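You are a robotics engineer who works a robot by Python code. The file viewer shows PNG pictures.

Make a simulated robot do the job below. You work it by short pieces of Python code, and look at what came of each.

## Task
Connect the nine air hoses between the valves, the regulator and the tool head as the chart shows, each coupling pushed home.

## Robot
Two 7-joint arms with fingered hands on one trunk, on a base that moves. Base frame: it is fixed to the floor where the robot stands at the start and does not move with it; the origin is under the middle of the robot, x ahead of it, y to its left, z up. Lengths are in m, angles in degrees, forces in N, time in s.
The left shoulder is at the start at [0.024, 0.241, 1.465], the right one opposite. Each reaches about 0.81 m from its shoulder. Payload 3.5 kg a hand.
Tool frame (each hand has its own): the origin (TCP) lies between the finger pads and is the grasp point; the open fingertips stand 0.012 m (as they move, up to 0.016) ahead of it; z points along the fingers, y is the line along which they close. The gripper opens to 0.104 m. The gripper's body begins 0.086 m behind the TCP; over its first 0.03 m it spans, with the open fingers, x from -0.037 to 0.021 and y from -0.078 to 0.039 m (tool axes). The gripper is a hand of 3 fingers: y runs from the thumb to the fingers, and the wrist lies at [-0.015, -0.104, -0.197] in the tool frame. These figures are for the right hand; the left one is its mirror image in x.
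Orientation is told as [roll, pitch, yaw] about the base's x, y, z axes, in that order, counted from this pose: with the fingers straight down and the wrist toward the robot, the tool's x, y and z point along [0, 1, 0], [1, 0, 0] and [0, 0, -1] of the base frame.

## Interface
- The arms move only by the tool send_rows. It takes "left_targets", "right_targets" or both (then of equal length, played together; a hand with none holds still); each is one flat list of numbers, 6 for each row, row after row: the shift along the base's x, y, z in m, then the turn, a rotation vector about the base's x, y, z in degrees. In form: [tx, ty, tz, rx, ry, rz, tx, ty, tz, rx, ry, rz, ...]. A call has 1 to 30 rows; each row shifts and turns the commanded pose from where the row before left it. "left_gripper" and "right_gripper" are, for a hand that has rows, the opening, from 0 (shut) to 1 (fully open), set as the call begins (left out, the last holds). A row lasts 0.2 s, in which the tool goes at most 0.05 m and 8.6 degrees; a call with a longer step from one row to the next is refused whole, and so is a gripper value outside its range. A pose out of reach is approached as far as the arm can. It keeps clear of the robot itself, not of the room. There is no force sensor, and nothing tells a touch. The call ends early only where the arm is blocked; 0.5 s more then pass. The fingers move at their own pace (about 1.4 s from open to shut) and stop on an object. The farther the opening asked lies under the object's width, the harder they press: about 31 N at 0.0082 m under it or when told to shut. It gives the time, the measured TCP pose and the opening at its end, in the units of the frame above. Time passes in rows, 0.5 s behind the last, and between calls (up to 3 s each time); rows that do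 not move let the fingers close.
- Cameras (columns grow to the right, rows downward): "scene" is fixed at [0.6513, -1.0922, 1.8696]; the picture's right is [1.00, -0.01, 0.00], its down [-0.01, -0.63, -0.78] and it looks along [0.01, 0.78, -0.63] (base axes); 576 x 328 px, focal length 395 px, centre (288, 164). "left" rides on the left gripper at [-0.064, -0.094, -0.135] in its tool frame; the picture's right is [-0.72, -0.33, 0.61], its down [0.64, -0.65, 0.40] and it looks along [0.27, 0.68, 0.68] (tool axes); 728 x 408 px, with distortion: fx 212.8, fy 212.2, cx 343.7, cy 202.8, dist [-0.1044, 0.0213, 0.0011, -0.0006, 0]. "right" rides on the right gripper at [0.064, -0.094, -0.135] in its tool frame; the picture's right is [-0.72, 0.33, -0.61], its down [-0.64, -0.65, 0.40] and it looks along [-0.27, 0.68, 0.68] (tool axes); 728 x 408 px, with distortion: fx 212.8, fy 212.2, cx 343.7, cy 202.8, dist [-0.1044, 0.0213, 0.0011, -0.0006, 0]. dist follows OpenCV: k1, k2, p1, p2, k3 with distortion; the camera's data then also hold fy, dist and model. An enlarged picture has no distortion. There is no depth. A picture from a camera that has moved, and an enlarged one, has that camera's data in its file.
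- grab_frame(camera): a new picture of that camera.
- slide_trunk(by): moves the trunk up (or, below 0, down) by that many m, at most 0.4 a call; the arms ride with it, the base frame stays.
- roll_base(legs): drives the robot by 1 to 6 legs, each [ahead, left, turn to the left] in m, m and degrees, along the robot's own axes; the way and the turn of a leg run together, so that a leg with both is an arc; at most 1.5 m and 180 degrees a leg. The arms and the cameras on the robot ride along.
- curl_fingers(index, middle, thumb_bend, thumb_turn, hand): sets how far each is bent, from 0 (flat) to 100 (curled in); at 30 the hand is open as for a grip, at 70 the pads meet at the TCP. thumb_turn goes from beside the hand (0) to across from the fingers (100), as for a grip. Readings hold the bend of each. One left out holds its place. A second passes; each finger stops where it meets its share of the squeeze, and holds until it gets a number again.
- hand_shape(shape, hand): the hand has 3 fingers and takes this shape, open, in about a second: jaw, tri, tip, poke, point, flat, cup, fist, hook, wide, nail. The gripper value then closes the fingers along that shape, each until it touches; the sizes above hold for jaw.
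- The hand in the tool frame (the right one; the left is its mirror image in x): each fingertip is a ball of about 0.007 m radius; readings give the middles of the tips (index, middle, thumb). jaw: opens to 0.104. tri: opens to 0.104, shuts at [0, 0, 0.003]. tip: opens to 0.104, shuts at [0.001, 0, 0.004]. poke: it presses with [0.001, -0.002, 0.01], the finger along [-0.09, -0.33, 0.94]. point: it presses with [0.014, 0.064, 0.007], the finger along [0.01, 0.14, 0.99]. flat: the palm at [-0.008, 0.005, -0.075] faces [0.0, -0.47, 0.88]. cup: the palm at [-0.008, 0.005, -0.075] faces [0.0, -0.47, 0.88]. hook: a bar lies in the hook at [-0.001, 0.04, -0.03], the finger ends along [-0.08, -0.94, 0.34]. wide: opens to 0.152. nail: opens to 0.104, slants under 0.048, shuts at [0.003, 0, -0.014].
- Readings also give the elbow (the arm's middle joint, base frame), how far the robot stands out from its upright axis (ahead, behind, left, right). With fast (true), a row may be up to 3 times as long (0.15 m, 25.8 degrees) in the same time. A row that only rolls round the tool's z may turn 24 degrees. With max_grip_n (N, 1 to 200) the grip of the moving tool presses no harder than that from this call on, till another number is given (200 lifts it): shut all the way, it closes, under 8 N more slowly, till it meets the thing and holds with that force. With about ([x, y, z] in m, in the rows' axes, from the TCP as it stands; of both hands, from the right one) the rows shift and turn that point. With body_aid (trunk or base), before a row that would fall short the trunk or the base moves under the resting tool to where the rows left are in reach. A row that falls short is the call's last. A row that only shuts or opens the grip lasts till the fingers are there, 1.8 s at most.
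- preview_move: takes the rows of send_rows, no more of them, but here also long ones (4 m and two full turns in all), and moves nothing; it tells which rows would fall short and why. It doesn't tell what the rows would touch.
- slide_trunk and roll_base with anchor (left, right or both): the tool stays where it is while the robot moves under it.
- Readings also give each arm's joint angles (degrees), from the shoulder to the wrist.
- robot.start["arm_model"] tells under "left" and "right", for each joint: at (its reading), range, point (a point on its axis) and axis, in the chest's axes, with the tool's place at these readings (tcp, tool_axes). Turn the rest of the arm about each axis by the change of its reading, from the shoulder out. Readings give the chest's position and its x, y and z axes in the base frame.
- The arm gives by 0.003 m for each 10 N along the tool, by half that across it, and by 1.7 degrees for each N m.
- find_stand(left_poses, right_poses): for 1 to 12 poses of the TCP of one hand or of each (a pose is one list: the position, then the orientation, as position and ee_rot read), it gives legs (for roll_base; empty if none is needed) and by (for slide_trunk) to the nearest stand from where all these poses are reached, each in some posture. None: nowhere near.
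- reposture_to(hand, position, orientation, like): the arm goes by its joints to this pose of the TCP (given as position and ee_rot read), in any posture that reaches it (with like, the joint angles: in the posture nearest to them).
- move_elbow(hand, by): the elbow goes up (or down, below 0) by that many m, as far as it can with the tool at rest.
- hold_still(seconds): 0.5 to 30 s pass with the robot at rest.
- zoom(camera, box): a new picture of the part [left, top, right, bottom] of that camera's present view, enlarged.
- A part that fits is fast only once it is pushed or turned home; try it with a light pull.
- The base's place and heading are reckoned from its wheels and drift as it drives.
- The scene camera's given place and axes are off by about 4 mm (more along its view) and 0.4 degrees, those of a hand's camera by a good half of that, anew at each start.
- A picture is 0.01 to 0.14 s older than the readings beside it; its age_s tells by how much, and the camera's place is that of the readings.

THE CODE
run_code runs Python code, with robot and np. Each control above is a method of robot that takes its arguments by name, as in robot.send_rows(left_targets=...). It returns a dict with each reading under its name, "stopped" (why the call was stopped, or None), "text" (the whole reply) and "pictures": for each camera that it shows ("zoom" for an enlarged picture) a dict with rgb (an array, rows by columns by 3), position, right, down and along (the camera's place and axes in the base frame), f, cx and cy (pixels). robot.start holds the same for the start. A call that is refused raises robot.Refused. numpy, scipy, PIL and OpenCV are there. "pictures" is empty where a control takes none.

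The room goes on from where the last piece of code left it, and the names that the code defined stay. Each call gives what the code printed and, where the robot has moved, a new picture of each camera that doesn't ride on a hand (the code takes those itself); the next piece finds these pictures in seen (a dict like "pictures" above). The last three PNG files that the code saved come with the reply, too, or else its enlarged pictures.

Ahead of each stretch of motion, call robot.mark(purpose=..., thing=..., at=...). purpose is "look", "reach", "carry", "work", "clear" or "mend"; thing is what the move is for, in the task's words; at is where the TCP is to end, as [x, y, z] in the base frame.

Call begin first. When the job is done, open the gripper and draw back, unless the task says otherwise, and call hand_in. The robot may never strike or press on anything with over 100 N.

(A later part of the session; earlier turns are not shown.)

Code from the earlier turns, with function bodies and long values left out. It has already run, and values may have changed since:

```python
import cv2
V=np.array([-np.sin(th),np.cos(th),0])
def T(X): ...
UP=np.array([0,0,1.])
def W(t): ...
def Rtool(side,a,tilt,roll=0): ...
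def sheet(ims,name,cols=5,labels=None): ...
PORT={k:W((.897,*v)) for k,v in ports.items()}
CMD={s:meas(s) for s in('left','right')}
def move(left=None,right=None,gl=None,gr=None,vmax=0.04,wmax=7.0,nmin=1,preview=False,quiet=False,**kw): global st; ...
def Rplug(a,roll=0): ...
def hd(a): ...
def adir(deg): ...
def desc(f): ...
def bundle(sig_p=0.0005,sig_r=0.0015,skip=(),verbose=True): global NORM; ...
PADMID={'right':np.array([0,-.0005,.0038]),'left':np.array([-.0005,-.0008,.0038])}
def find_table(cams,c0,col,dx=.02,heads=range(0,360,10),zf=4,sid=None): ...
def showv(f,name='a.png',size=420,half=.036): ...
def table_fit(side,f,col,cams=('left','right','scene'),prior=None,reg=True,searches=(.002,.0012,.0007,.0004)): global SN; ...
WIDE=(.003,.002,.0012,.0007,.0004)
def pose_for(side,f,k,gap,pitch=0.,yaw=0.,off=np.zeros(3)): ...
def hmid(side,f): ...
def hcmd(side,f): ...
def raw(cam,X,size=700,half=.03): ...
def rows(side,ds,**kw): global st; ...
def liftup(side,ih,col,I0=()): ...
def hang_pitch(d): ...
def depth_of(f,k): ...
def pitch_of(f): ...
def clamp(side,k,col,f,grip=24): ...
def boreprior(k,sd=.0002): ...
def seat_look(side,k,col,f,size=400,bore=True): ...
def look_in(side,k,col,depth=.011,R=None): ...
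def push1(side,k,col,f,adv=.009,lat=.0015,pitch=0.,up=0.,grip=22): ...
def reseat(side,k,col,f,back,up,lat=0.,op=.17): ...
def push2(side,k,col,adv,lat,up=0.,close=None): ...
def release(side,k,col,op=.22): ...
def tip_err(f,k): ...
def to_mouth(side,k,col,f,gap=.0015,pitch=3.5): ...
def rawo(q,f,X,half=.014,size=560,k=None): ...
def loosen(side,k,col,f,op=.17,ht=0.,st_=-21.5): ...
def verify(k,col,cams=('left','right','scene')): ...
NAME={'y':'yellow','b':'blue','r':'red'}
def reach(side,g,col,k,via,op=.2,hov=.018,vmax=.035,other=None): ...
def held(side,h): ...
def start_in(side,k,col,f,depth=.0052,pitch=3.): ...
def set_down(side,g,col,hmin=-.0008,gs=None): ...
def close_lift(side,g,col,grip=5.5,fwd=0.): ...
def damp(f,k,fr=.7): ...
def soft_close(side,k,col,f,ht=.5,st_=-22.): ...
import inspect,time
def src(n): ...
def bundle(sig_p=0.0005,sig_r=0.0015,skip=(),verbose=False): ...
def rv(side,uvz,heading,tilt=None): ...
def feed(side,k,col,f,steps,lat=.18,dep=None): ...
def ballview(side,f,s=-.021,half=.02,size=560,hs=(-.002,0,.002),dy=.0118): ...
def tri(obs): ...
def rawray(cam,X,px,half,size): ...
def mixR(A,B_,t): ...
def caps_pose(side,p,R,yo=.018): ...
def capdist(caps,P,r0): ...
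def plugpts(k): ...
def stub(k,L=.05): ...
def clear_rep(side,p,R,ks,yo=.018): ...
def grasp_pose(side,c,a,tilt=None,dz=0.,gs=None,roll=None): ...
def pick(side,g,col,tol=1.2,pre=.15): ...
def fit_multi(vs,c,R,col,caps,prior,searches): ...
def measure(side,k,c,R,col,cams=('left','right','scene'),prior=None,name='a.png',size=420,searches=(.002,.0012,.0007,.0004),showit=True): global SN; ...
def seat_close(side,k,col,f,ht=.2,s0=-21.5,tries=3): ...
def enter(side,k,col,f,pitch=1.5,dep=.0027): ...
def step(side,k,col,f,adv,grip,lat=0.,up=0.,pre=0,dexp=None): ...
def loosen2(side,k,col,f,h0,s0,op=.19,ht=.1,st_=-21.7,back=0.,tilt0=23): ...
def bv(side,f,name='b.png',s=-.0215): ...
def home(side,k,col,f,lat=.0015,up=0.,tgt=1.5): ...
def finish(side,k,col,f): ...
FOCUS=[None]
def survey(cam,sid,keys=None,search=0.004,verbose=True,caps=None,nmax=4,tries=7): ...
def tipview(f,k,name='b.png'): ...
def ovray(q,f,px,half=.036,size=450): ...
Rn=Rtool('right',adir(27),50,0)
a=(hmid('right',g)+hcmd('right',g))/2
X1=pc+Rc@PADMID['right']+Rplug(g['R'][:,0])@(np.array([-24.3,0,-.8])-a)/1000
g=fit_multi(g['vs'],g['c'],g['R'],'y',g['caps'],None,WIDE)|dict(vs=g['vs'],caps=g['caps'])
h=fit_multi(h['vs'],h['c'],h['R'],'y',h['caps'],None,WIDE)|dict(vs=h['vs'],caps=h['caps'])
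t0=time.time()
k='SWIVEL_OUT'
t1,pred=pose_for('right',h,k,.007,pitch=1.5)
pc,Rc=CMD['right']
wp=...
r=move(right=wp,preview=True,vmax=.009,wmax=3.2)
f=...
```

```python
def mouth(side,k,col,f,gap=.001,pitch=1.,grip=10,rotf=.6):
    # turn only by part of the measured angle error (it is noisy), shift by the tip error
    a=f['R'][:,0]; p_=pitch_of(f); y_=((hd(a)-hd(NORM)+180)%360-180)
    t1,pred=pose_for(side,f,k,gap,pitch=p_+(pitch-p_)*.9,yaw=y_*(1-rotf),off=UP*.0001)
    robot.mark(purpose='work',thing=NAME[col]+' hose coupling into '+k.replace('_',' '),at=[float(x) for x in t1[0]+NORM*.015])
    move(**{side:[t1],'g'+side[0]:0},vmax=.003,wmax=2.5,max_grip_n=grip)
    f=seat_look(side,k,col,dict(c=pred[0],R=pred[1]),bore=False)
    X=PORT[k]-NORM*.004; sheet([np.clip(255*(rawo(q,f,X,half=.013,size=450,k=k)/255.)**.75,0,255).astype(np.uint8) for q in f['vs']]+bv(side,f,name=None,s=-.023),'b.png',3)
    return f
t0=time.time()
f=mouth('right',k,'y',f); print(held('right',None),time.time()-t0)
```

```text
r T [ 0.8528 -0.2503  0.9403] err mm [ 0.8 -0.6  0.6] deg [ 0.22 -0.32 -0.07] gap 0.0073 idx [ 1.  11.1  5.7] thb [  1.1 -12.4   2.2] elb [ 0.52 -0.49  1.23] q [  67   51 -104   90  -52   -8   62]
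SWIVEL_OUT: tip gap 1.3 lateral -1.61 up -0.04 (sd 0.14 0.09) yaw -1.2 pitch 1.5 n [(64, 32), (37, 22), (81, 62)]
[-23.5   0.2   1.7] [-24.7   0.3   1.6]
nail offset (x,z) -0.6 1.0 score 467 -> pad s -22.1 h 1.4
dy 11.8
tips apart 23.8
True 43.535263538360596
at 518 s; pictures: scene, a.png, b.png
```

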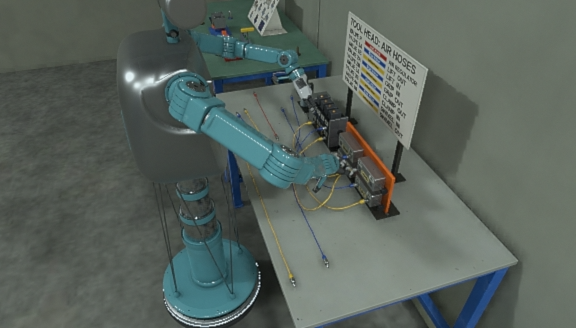

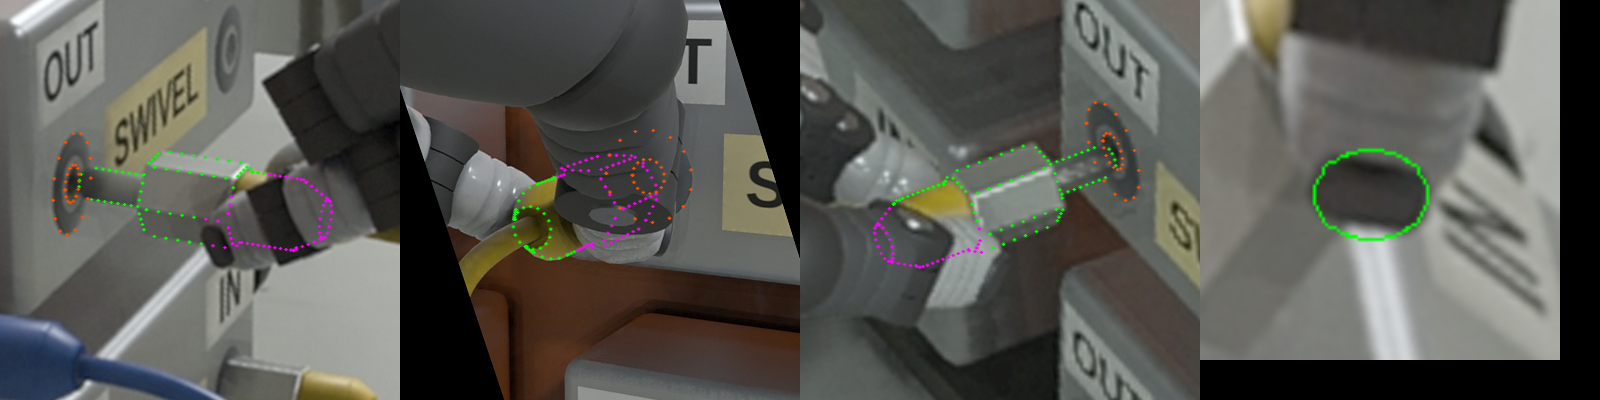

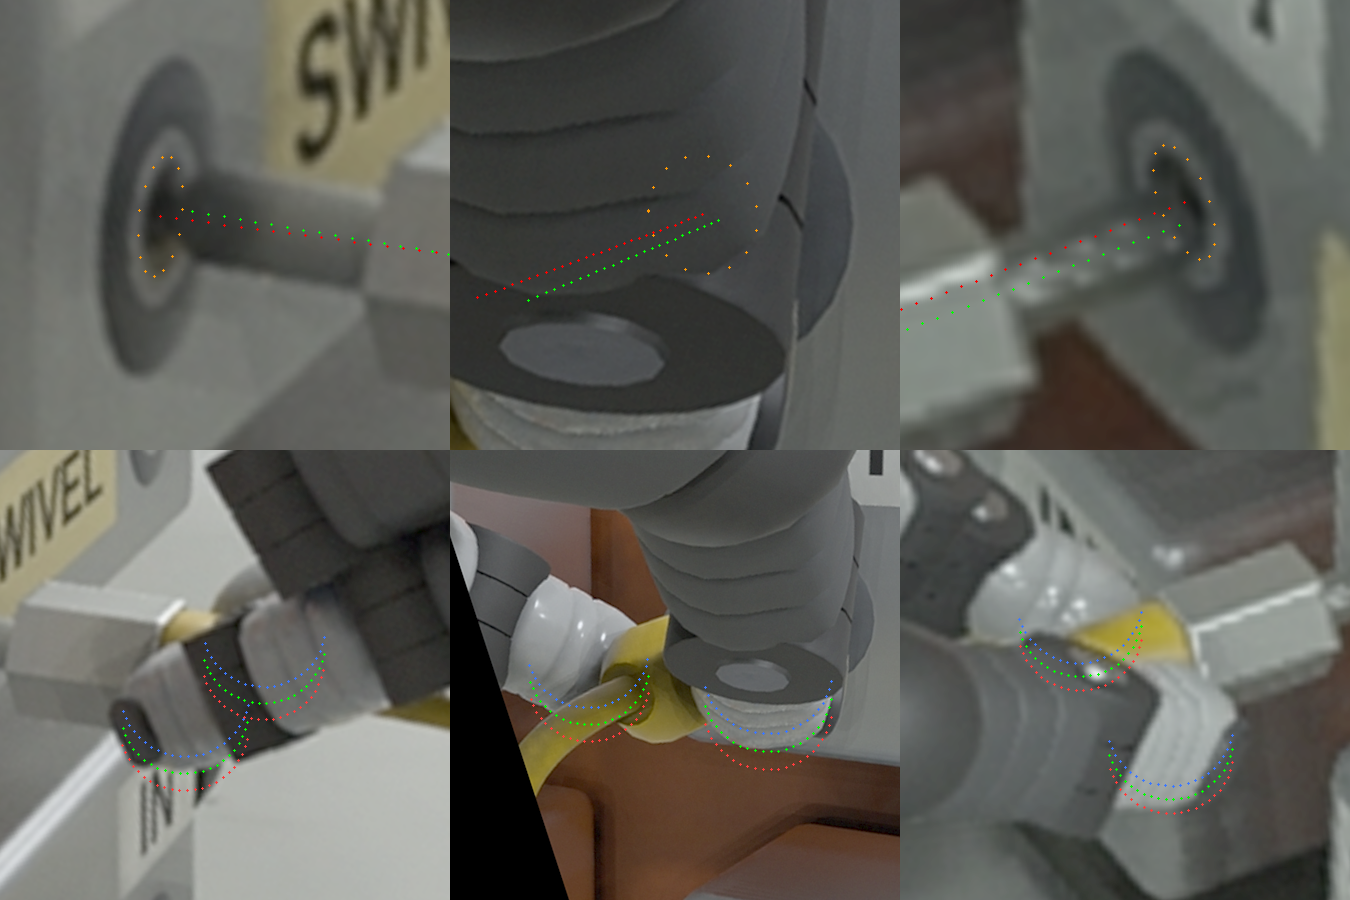

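```python
def poke(side,k,col,f,dep,gain=.8):
    e=tip_err(f,k)/1000; L=np.cross(UP,NORM); lat=-(L*e[1]+UP*(e[2]-.0001))*gain; adv=e[0]+dep
    if e[0]>.0003: ds=[lat+NORM*max(e[0]-.0008,0)]+[NORM*(adv-max(e[0]-.0008,0))/(1 if adv<.003 else 2)]*(1 if adv<.003 else 2)
    else: ds=[lat*.6+NORM*adv]
    rows(side,ds)
    f=seat_look(side,k,col,dict(c=f['c']+lat+NORM*adv,R=f['R']),bore=dep>.002)
    X=PORT[k]-NORM*.004; sheet([np.clip(255*(rawo(q,f,X,half=.013,size=450,k=k)/255.)**.75,0,255).astype(np.uint8) for q in f['vs']]+bv(side,f,name=None,s=-.023),'b.png',3)
    print(held(side,None)); return f
t0=time.time()
f=poke('right',k,'y',f,.0013); print(time.time()-t0)
```

```text
r T [ 0.8561 -0.2487  0.9395] err mm [ 1.4 -0.3 -0.4] deg [ 0.23 -0.22 -0.17] gap 0.0072 idx [ 1.  11.1  5.7] thb [  1.1 -12.4   2.2] elb [ 0.52 -0.49  1.23] q [  67   51 -104   89  -52   -7   62]
SWIVEL_OUT: tip gap -1.3 lateral -0.58 up 0.05 (sd 0.15 0.09) yaw -1.4 pitch 1.6 n [(63, 38), (36, 22), (81, 59)]
[-22.6  -0.    0.2] [-24.6   0.5   1.7]
nail offset (x,z) -0.8 -0.4 score 457 -> pad s -22.4 h 1.5
dy 11.8
tips apart 23.8
True
47.8947069644928
at 518 s; pictures: scene, a.png, b.png
```

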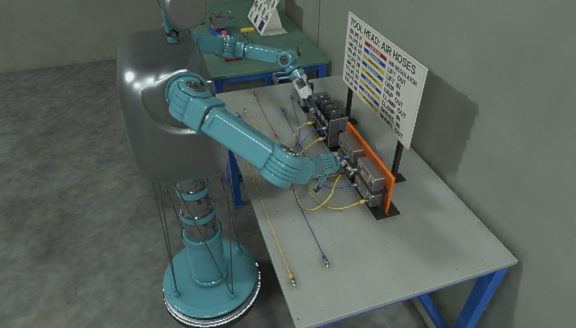

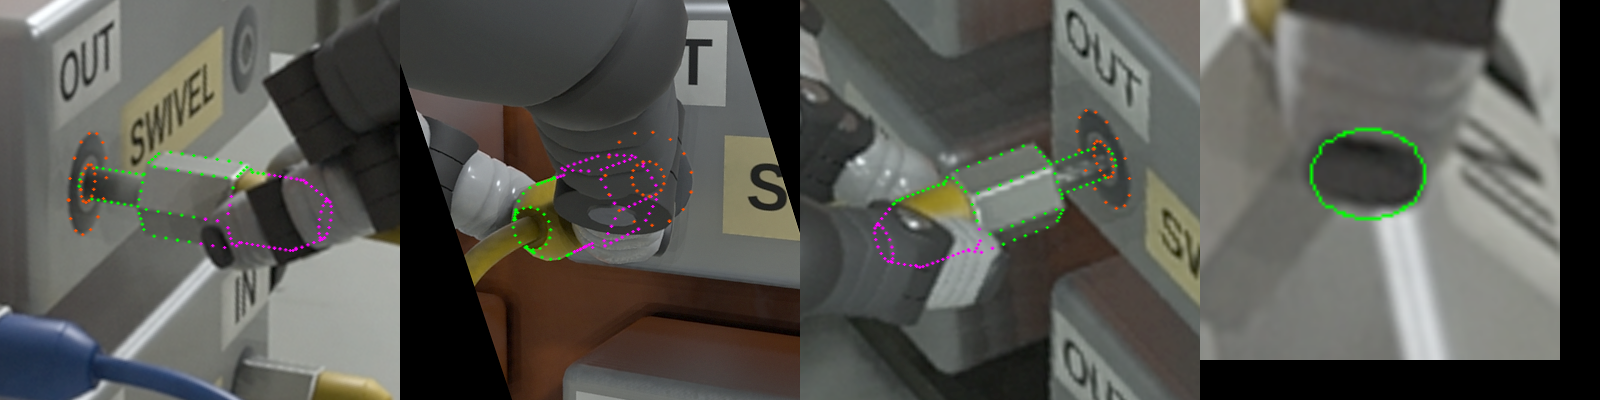

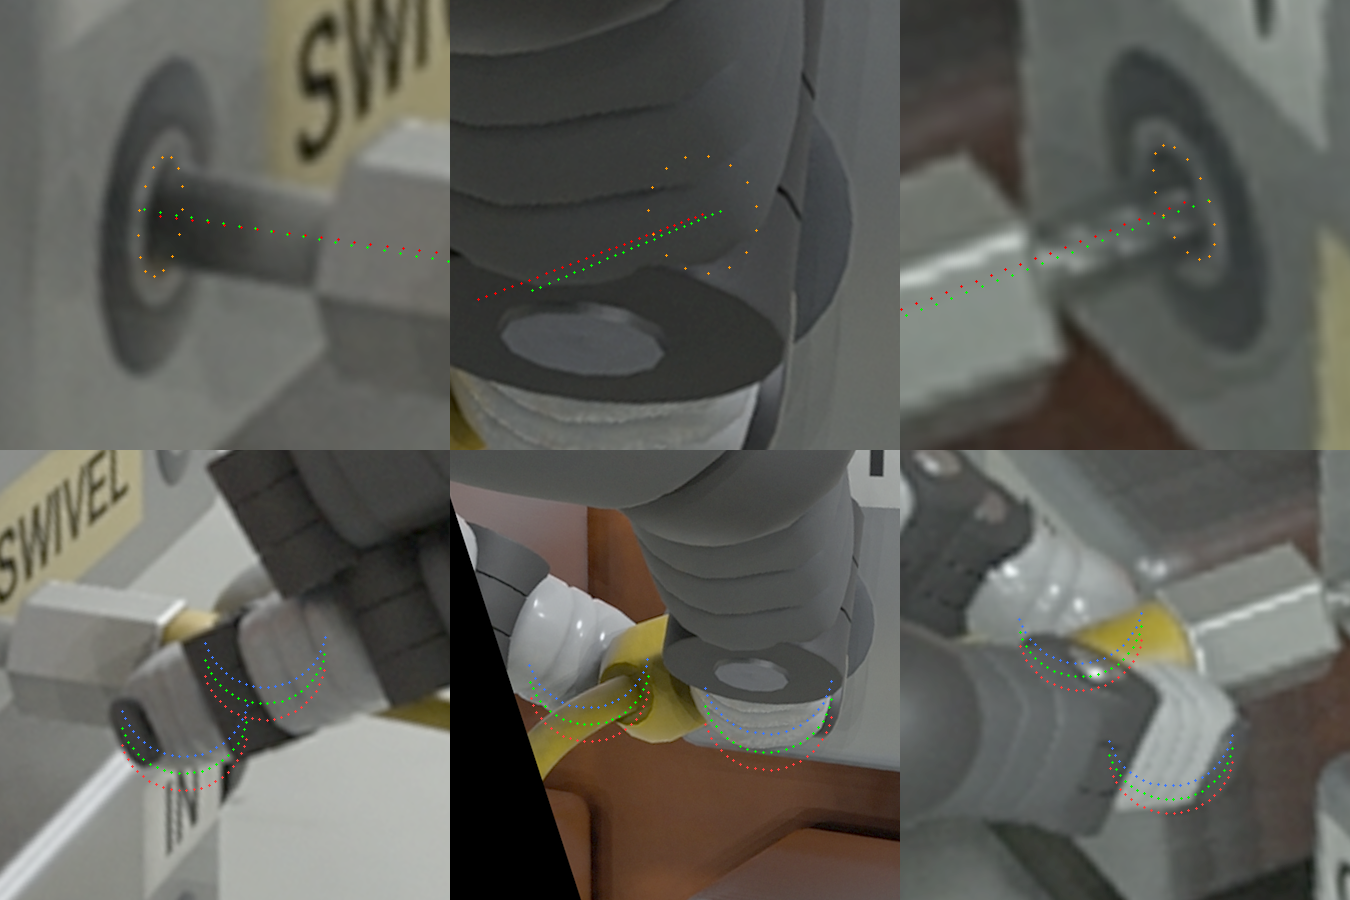

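```python
t0=time.time()
rows('right',[NORM*.002])
f=step('right',k,'y',f,.005,22,lat=.0012,up=0.,pre=1,dexp=.0055); print(time.time()-t0)
```

```text
r T [ 0.8582 -0.2486  0.94  ] err mm [ 1.5 -0.2  0.1] deg [ 0.22 -0.32 -0.07] gap 0.0072 idx [ 1.  11.1  5.7] thb [  1.1 -12.4   2.2] elb [ 0.52 -0.49  1.23] q [  67   51 -104   89  -52   -7   62]
r T [ 0.8602 -0.2494  0.9383] err mm [-1.4  0.2 -1.6] deg [ 0.14 -0.11  0.03] gap 0.0055 idx [ 0.8 10.   4.5] thb [  1.  -12.2   3.9] elb [ 0.52 -0.49  1.23] q [  66   50 -102   88  -53   -6   62]
SWIVEL_OUT: tip gap -3.8 lateral -0.07 up 0.14 (sd 0.13 0.08) yaw -0.7 pitch 3.2 n [(60, 42), (44, 25), (77, 51)]
[-21.6  -0.4   0.1] [-20.1  -0.7   2.4]
nail offset (x,z) -1.4 -0.8 score 461 -> pad s -20.7 h 1.8
tips apart 22.2
depth 3.8 True
35.229902267456055
at 520 s; pictures: scene, a.png, b.png
```

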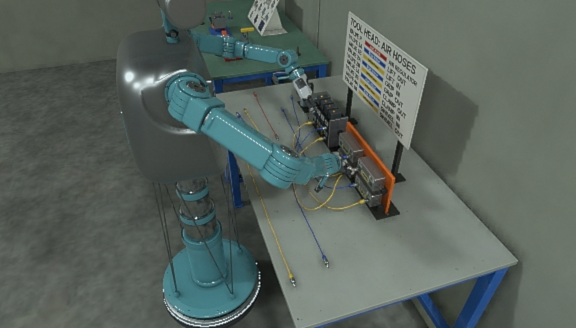

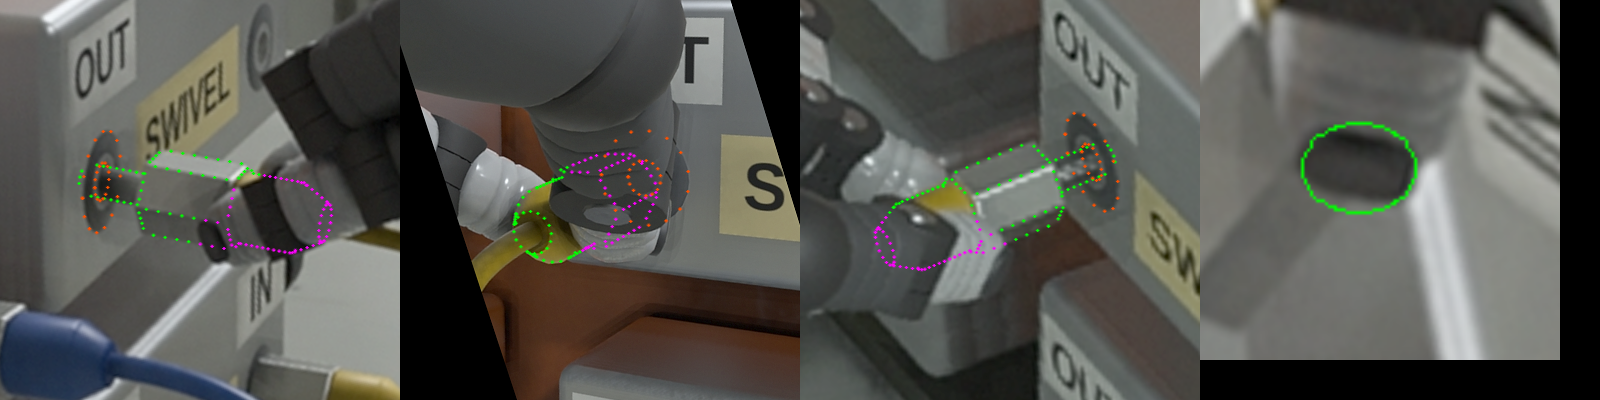

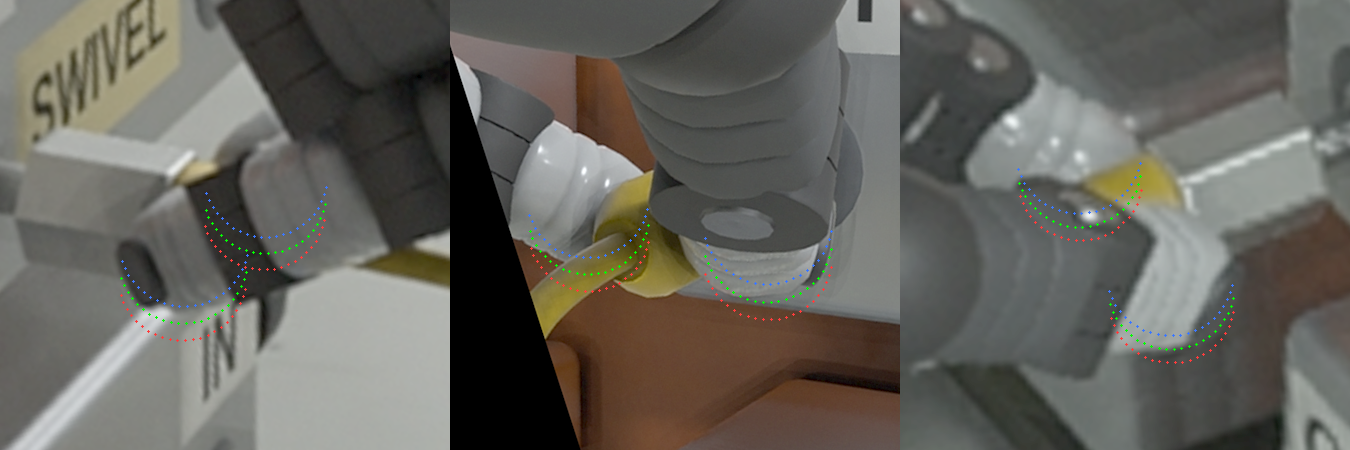

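```python
t0=time.time()
rows('right',[UP*.0014,NORM*.002+UP*.0003-V*.0004,NORM*.0018-V*.0004])
f=seat_look('right',k,'y',dict(c=f['c']+NORM*.002,R=Rplug(NORM,np.arctan2(f['R'][2,1],f['R'][2,2])))); _=bv('right',f); print(held('right',None),time.time()-t0)
```

```text
r T [ 0.8657 -0.2488  0.9409] err mm [ 0.3  1.6 -0.7] deg [ 0.35 -0.02  0.13] gap 0.0058 idx [ 0.8 10.   4.5] thb [  0.7 -11.    1.8] elb [ 0.52 -0.48  1.23] q [  66   50 -102   87  -53   -5   62]
SWIVEL_OUT: tip gap -7.3 lateral -0.16 up 0.18 (sd 0.15 0.10) yaw -1.3 pitch 0.2 n [(51, 26), (43, 24), (67, 46)]
[-19.2  -1.1   1.8] [-19.8  -1.8   2.3]
nail offset (x,z) 0.0 -2.4 score 410 -> pad s -21.0 h 2.5
dy 11.8
tips apart 21.2
True 36.598899841308594
at 521 s; pictures: scene, a.png, b.png
```

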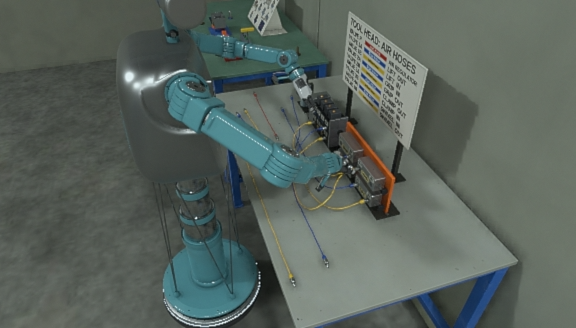

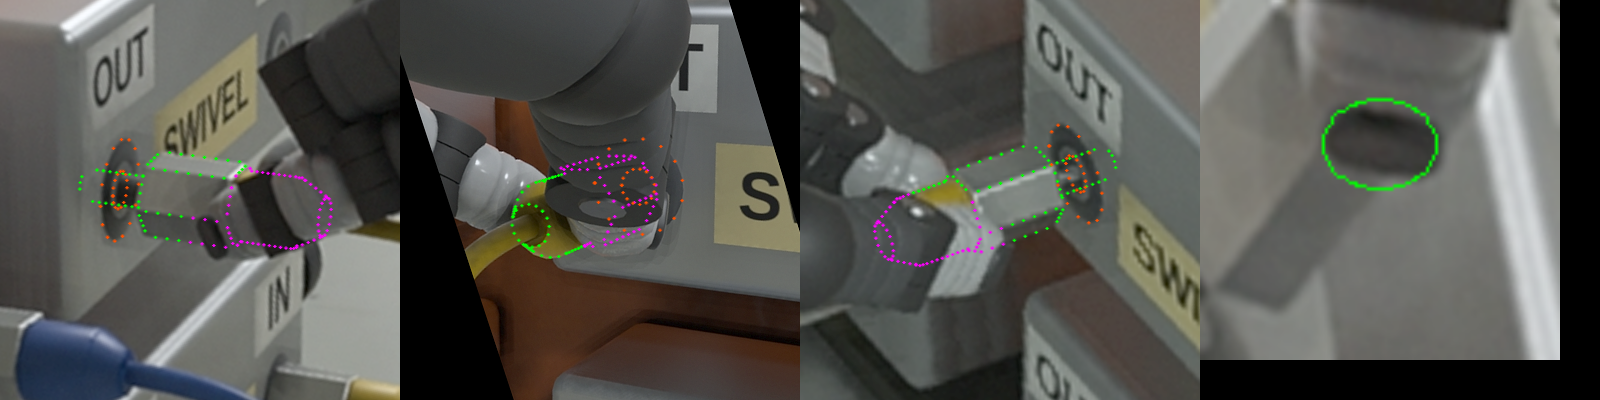

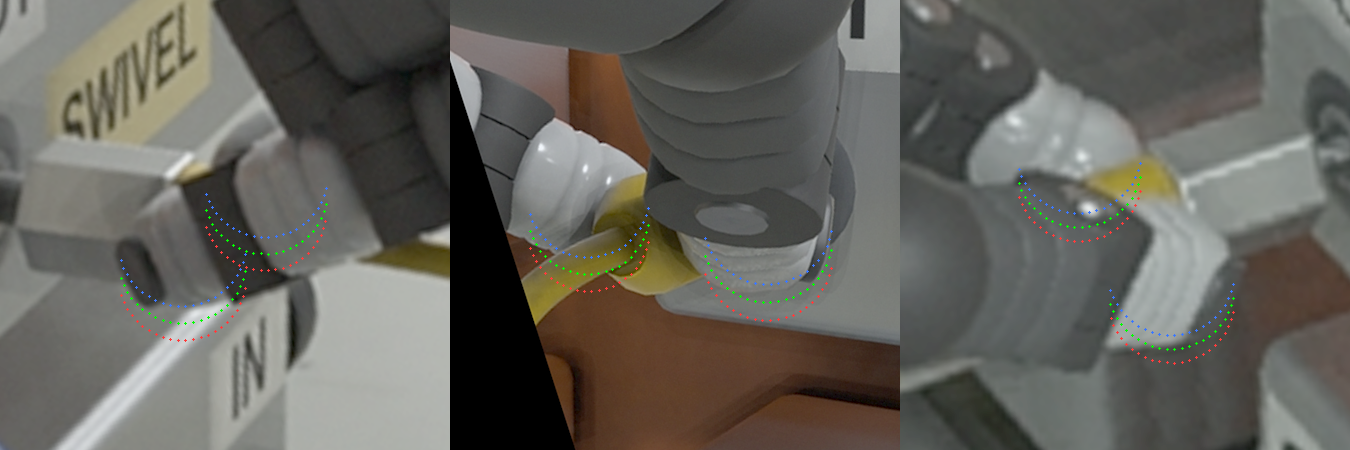

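```python
t0=time.time()
f=push2('right',k,'y',.007,.0018,up=-.0002); _=bv('right',f); print(held('right',None),time.time()-t0)
```

```text
r T [ 0.8652 -0.2491  0.9407] err mm [-7.2  3.1 -0.7] deg [0.36 0.18 0.33] gap 0.0065 idx [ 0.8 10.   4.5] thb [  0.3 -10.8   2.9] elb [ 0.52 -0.48  1.22] q [ 65  50 -99  86 -54  -3  63]
SWIVEL_OUT: tip gap -9.5 lateral 0.06 up 0.24 (sd 0.20 0.11) yaw -0.3 pitch 2.2 n [(61, 34), (39, 20), (72, 40)]
[-21.9   0.8   2.7] [-15.   -3.2   3.1]
nail offset (x,z) -1.4 0.8 score 410 -> pad s -20.1 h 2.6
dy 11.8
tips apart 20.9
True 41.86825251579285
at 522 s; pictures: scene, a.png, b.png
```

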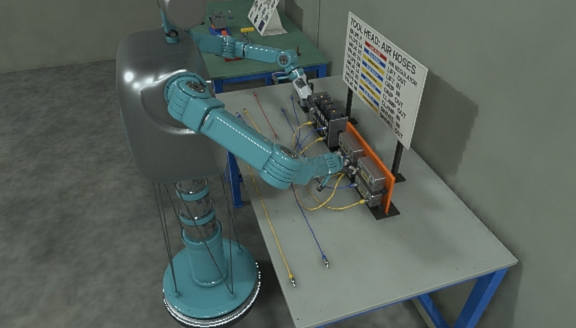

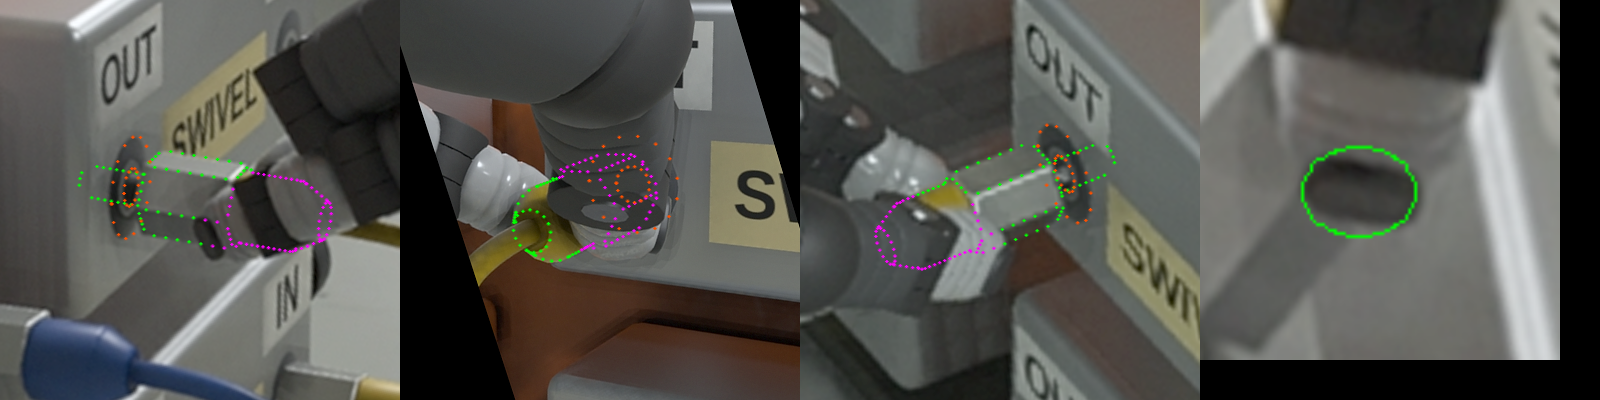

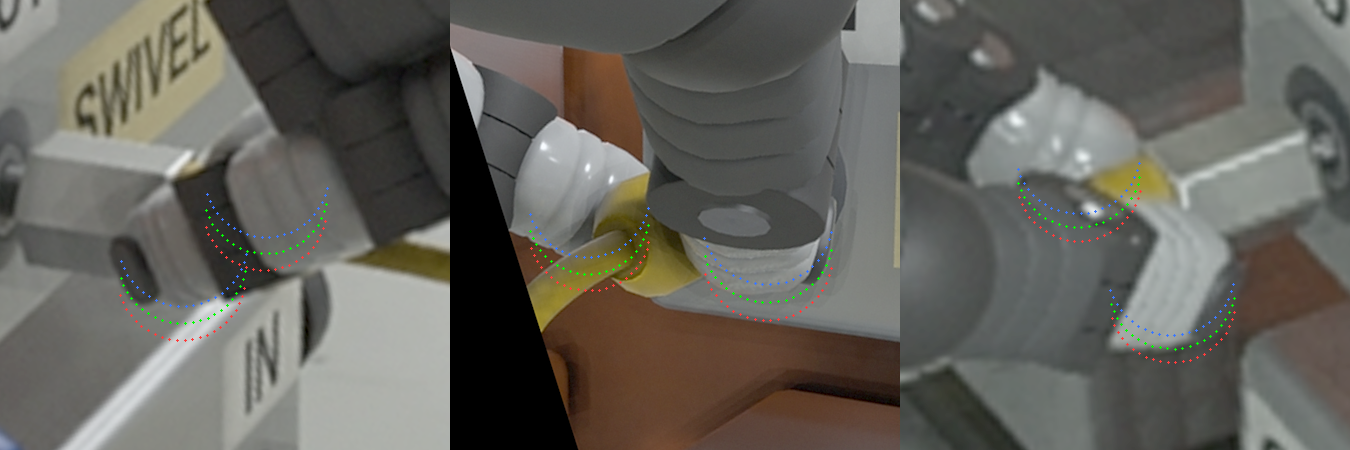

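```python
t0=time.time()
rows('right',[UP*.0012,NORM*.0022-V*.0003])
f=look_in('right',k,'y',.012); _=bv('right',f); print(held('right',None),time.time()-t0)
```

```text
r T [ 0.8689 -0.2503  0.9425] err mm [-5.7  2.2 -0.1] deg [0.36 0.18 0.33] gap 0.0065 idx [ 0.8 10.   4.5] thb [  1.2 -10.7   1.7] elb [ 0.52 -0.48  1.22] q [ 65  50 -98  85 -54  -2  63]
SWIVEL_OUT: tip gap -12.8 lateral 0.21 up 0.15 (sd 0.22 0.13) yaw 1.2 pitch 0.1 n [(54, 23), (41, 25), (68, 43)]
[-22.    0.2   2.3] [-16.2  -2.9   3.2]
nail offset (x,z) -0.4 1.2 score 395 -> pad s -19.6 h 2.2
dy 11.8
tips apart 20.9
True 39.92795753479004
at 523 s; pictures: scene, a.png, b.png
```

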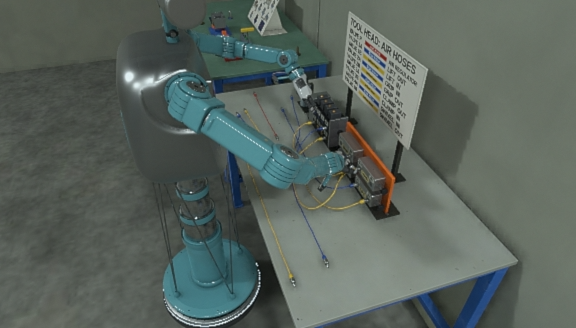

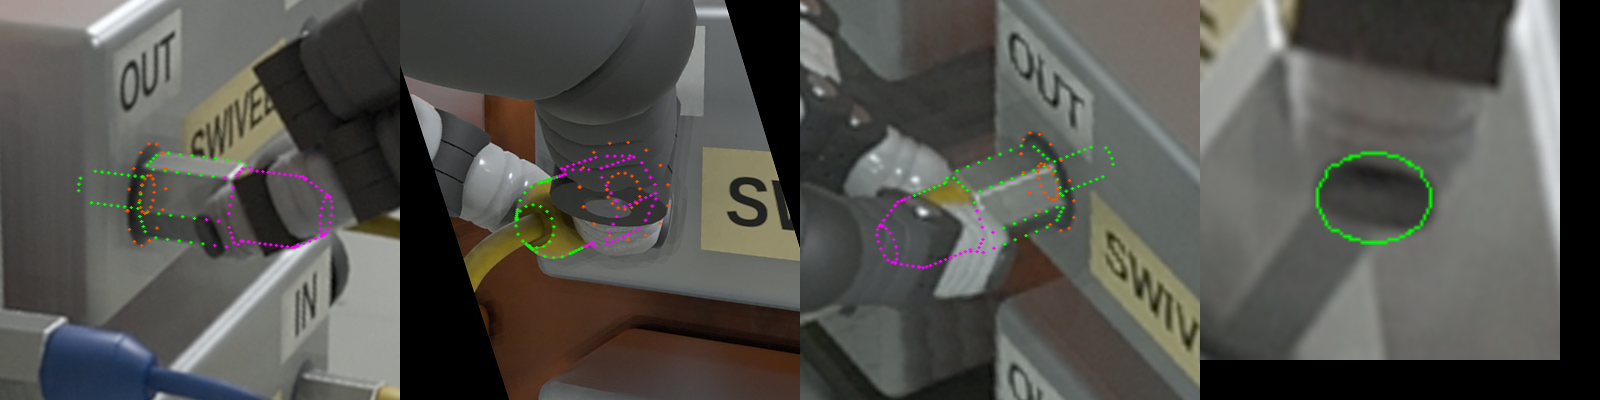

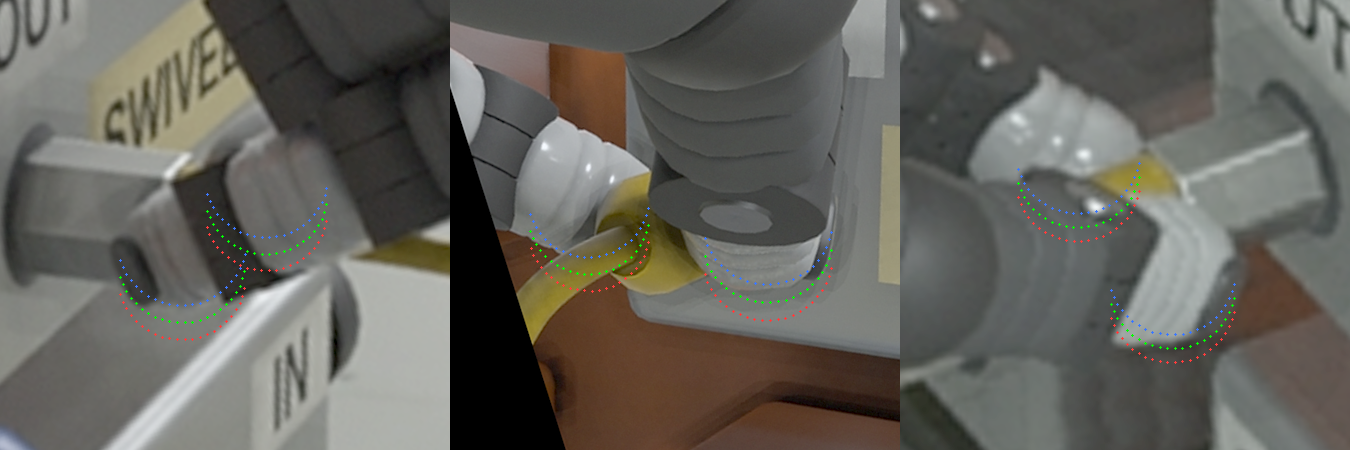

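```python
t0=time.time()
f=push2('right',k,'y',.0026,.0002); print(depth_of(f,k))
if depth_of(f,k)>.0133:
    f,w=finish('right',k,'y',f)
print(time.time()-t0)
```

```text
r T [ 0.8715 -0.2505  0.9409] err mm [-5.8  2.2 -1.7] deg [0.36 0.18 0.33] gap 0.0065 idx [ 0.8 10.   4.5] thb [  1.2 -10.7   1.7] elb [ 0.53 -0.48  1.22] q [ 64  49 -98  84 -54  -2  63]
SWIVEL_OUT: tip gap -13.5 lateral 0.01 up 0.30 (sd 0.21 0.12) yaw 0.4 pitch 0.6 n [(54, 29), (43, 20), (70, 43)]
[-18.8  -0.3   2.3] [-14.3  -3.3   3.3]
nail offset (x,z) -0.4 -1.2 score 397 -> pad s -19.8 h 2.2
0.013494715767202878
r T [ 0.8702 -0.2512  0.9435] err mm [ 3.2 -1.8  0.9] deg [ 0.32 -0.32 -0.27] gap 0.006 idx [6.4 9.5 5.1] thb [ -1.9 -11.3   2.5] elb [ 0.53 -0.48  1.23] q [  66   50 -101   86  -53   -5   62]
SWIVEL_OUT: tip gap -13.5 lateral 0.16 up 0.19 (sd 0.22 0.13) yaw 2.1 pitch 0.3 n [(69, 31), (61, 26), (57, 25)]
[-21.   -0.7   4.2] [-24.4   1.1   3.4]
nail offset (x,z) 4.4 0.4 score 181 -> pad s -22.1 h -0.0
after pull 13.5
86.67944550514221
at 526 s; pictures: scene, a.png
```

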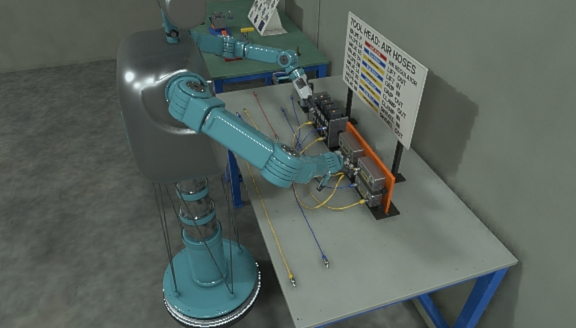

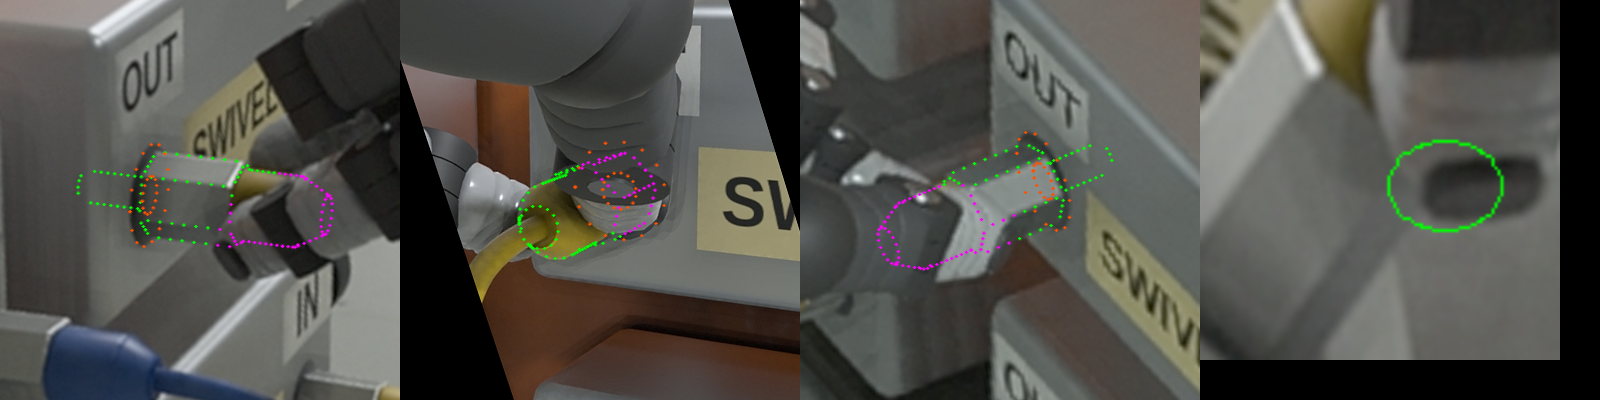

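```python
move(right=w,vmax=.02); FOCUS[0]='SWIVEL_IN'
ims=verify('SWIVEL_OUT','y')+verify('GRIP_IN','b')
ims+= [cv2.resize(raw(c,PORT['SWIVEL_OUT']-NORM*.004,half=.014,size=700),(350,350)) for c in('left','right','scene')]+[cv2.resize(raw(c,PORT['GRIP_IN']-NORM*.004,half=.014,size=700),(350,350)) for c in('left','right','scene')]
sheet(ims,'a.png',6)
g=find_table(['scene'],W((.657,-.508,.8277)),'b',dx=.02,heads=range(250,291,10),zf=6); showv(g,'b.png',size=400)
```

```text
r T [ 0.8535 -0.2512  0.9712] err mm [ 0.4 -1.9  0.6] deg [-0.   -0.1  -0.07] gap 0.02 idx [ 0.8 19.   3.9] thb [  0.4 -19.4   3. ] elb [ 0.57 -0.46  1.31] q [  92   42 -124   77  -30   24   73]
SWIVEL_OUT: tip gap -13.9 lateral -0.07 up 0.12 (sd 0.20 0.13) yaw 1.1 pitch 0.4 n [(118, 76), (46, 28), (95, 33)]
GRIP_IN: tip gap -13.5 lateral 0.02 up 0.05 (sd 0.24 0.15) yaw 0.8 pitch -1.3 n [(117, 56), (50, 43)]
coarse 13.8 c [ 0.6556 -0.5323  0.8265] head -91.8 pitch -0.0 roll 1.6 n [(128, 70)] sd [0.11 0.32 0.4 ]
at 527 s; pictures: scene, b.png
```

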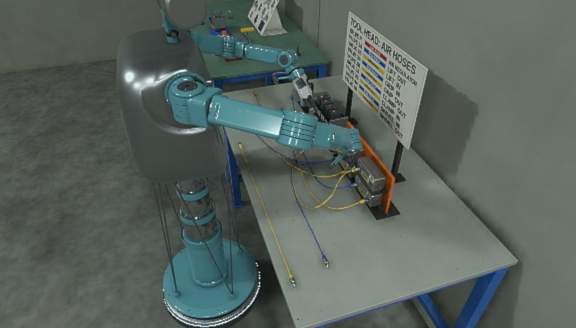

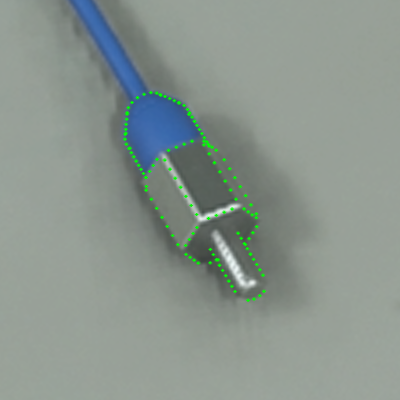

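```python
TILT=50; YAWOFF=0; GS=.024; k='SWIVEL_IN'; FOCUS[0]=None
via=[rv('right',(.80,-.33,.975),-22,32),rv('right',(.685,-.47,.91),-75,47)]
t0=time.time()
g=reach('right',g,'b',k,via,op=.2,vmax=.04,hov=.016); print(time.time()-t0)
```

```text
r T [ 0.6564 -0.5064  0.8469] err mm [-0.5 -1.2 -0.3] deg [-0.2  -0.09 -0.12] gap 0.0188 idx [-0.1 18.2  4.1] thb [  0.  -18.1   3.4] elb [ 0.48 -0.51  1.21] q [  57   56 -120   99   -5  -83   82]
c [ 0.6545 -0.5326  0.826 ] head -93.9 pitch 0.3 roll -0.6 n [(97, 17), (89, 45), (127, 36)] sd [0.08 0.08 0.09] [array([-23.7,  18.4,  18.8]), array([-23. , -17.8,  18.5])]
[-24.3   0.2  19.1] [-23.3  -0.2  18.6]
18.348830223083496
at 531 s; pictures: scene, a.png
```

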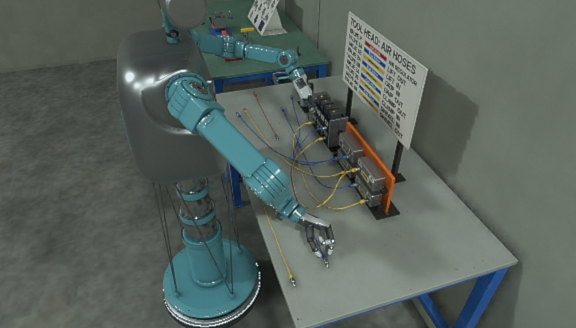

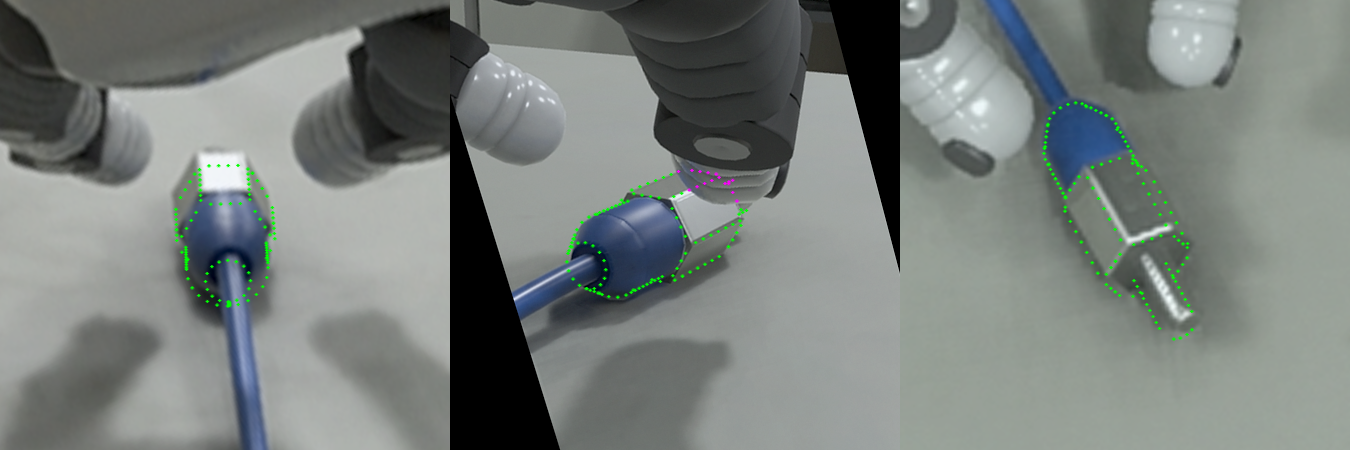

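```python
g['c'][2]=.8272
g=set_down('right',g,'b',hmin=-.0003); _=bv('right',g,s=-.024)
```

```text
shift [  0.3   0.6 -17.7]
r T [ 0.6583 -0.5064  0.83  ] err mm [ 1.  -1.8  0.5] deg [-0.31 -0.08 -0.18] gap 0.0187 idx [-0.1 18.2  4.1] thb [ -0.6 -17.9   2.7] elb [ 0.48 -0.5   1.19] q [  55   53 -118   94   -3  -83   84]
c [ 0.6545 -0.5323  0.8258] head -93.4 pitch 1.0 roll -1.5 n [(96, 23), (58, 28), (121, 25)] sd [0.09 0.07 0.13] [array([-22.6,  20.5,   2.4]), array([-23.8, -15.6,   3. ])]
open [-24.6   0.7   2. ] [-23.1   1.8   2.2]
dy 17.5
at 532 s; pictures: scene, b.png
```

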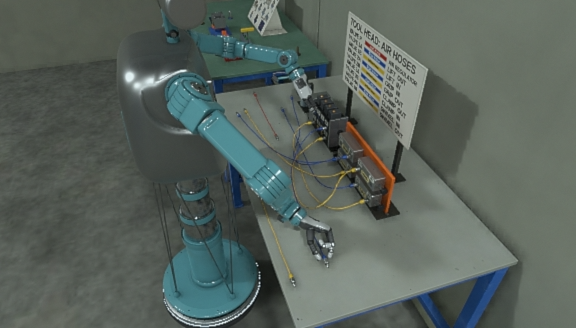

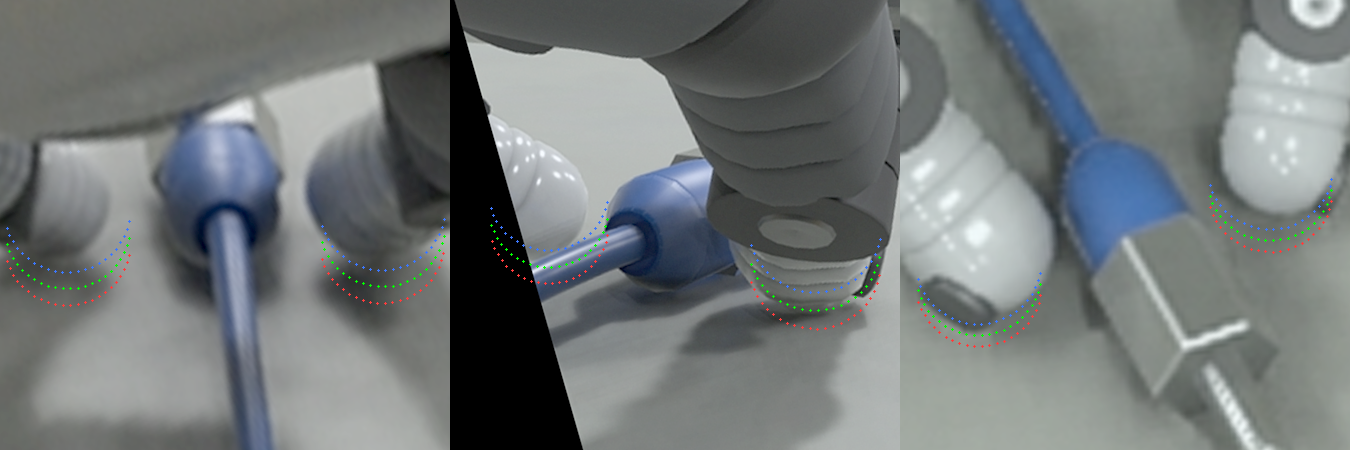

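```python
Rp=Rplug(adir(hd(g['R'][:,0])))
rows('right',[-Rp[:,1]*.0013],right_gripper=.17)
def close_lift2(side,g,col,grip=5.5,s=-.024,cams=('left','right','scene')):
    rows(side,[np.zeros(3)]*4,**{side+'_gripper':0.},max_grip_n=grip)
    rows(side,[UP*z for z in(.001,.0015,.0025,.004,.005)])
    h=table_fit(side,dict(c=g['c']+UP*.014,R=g['R']),col,cams=cams,searches=WIDE); h=fit_multi(h['vs'],h['c'],h['R'],col,h['caps'],None,WIDE)|dict(vs=h['vs'],caps=h['caps'])
    print(desc(h),hcmd(side,h),hmid(side,h),held(side,h)); showv(h,'a.png',size=450); bv(side,h,s=s); return h
h=close_lift2('right',g,'b')
```

```text
r T [ 0.6573 -0.5041  0.8291] err mm [ 1.3  0.4 -0.4] deg [-0.31 -0.08 -0.18] gap 0.0209 idx [-0.3 16.   4.3] thb [ -1.4 -17.5   1.4] elb [ 0.48 -0.5   1.19] q [  55   53 -118   94   -3  -83   84]
r T [ 0.6574 -0.504   0.8296] err mm [1.4 0.5 0.1] deg [-0.31 -0.08 -0.18] gap 0.0153 idx [ 0.9 11.3  3.2] thb [ -0.1 -13.1   2.6] elb [ 0.48 -0.5   1.19] q [  55   53 -118   95   -4  -83   84]
r T [ 0.657  -0.5045  0.8444] err mm [1.  0.  0.9] deg [-0.21 -0.09 -0.18] gap 0.0133 idx [ 0.9 11.3  3.2] thb [  0.  -12.6   3. ] elb [ 0.48 -0.51  1.2 ] q [  56   55 -118   98   -3  -84   82]
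c [ 0.6536 -0.5337  0.8391] head -96.3 pitch -0.6 roll -8.4 n [(51, 12), (37, 18), (112, 27)] sd [0.11 0.1  0.19] [array([-27.9,  11.6,   2.5]), array([-26.6, -12.3,   2.9])]
tips apart 23.9
c [ 0.6555 -0.5346  0.8399] head -93.6 pitch 1.7 roll -3.5 n [(54, 18), (38, 15), (113, 39)] sd [0.1  0.1  0.17] [-26.8  -1.8   2.2] [-27.2  -0.8   2.8] True
dy 11.9
at 535 s; pictures: scene, a.png, b.png
```

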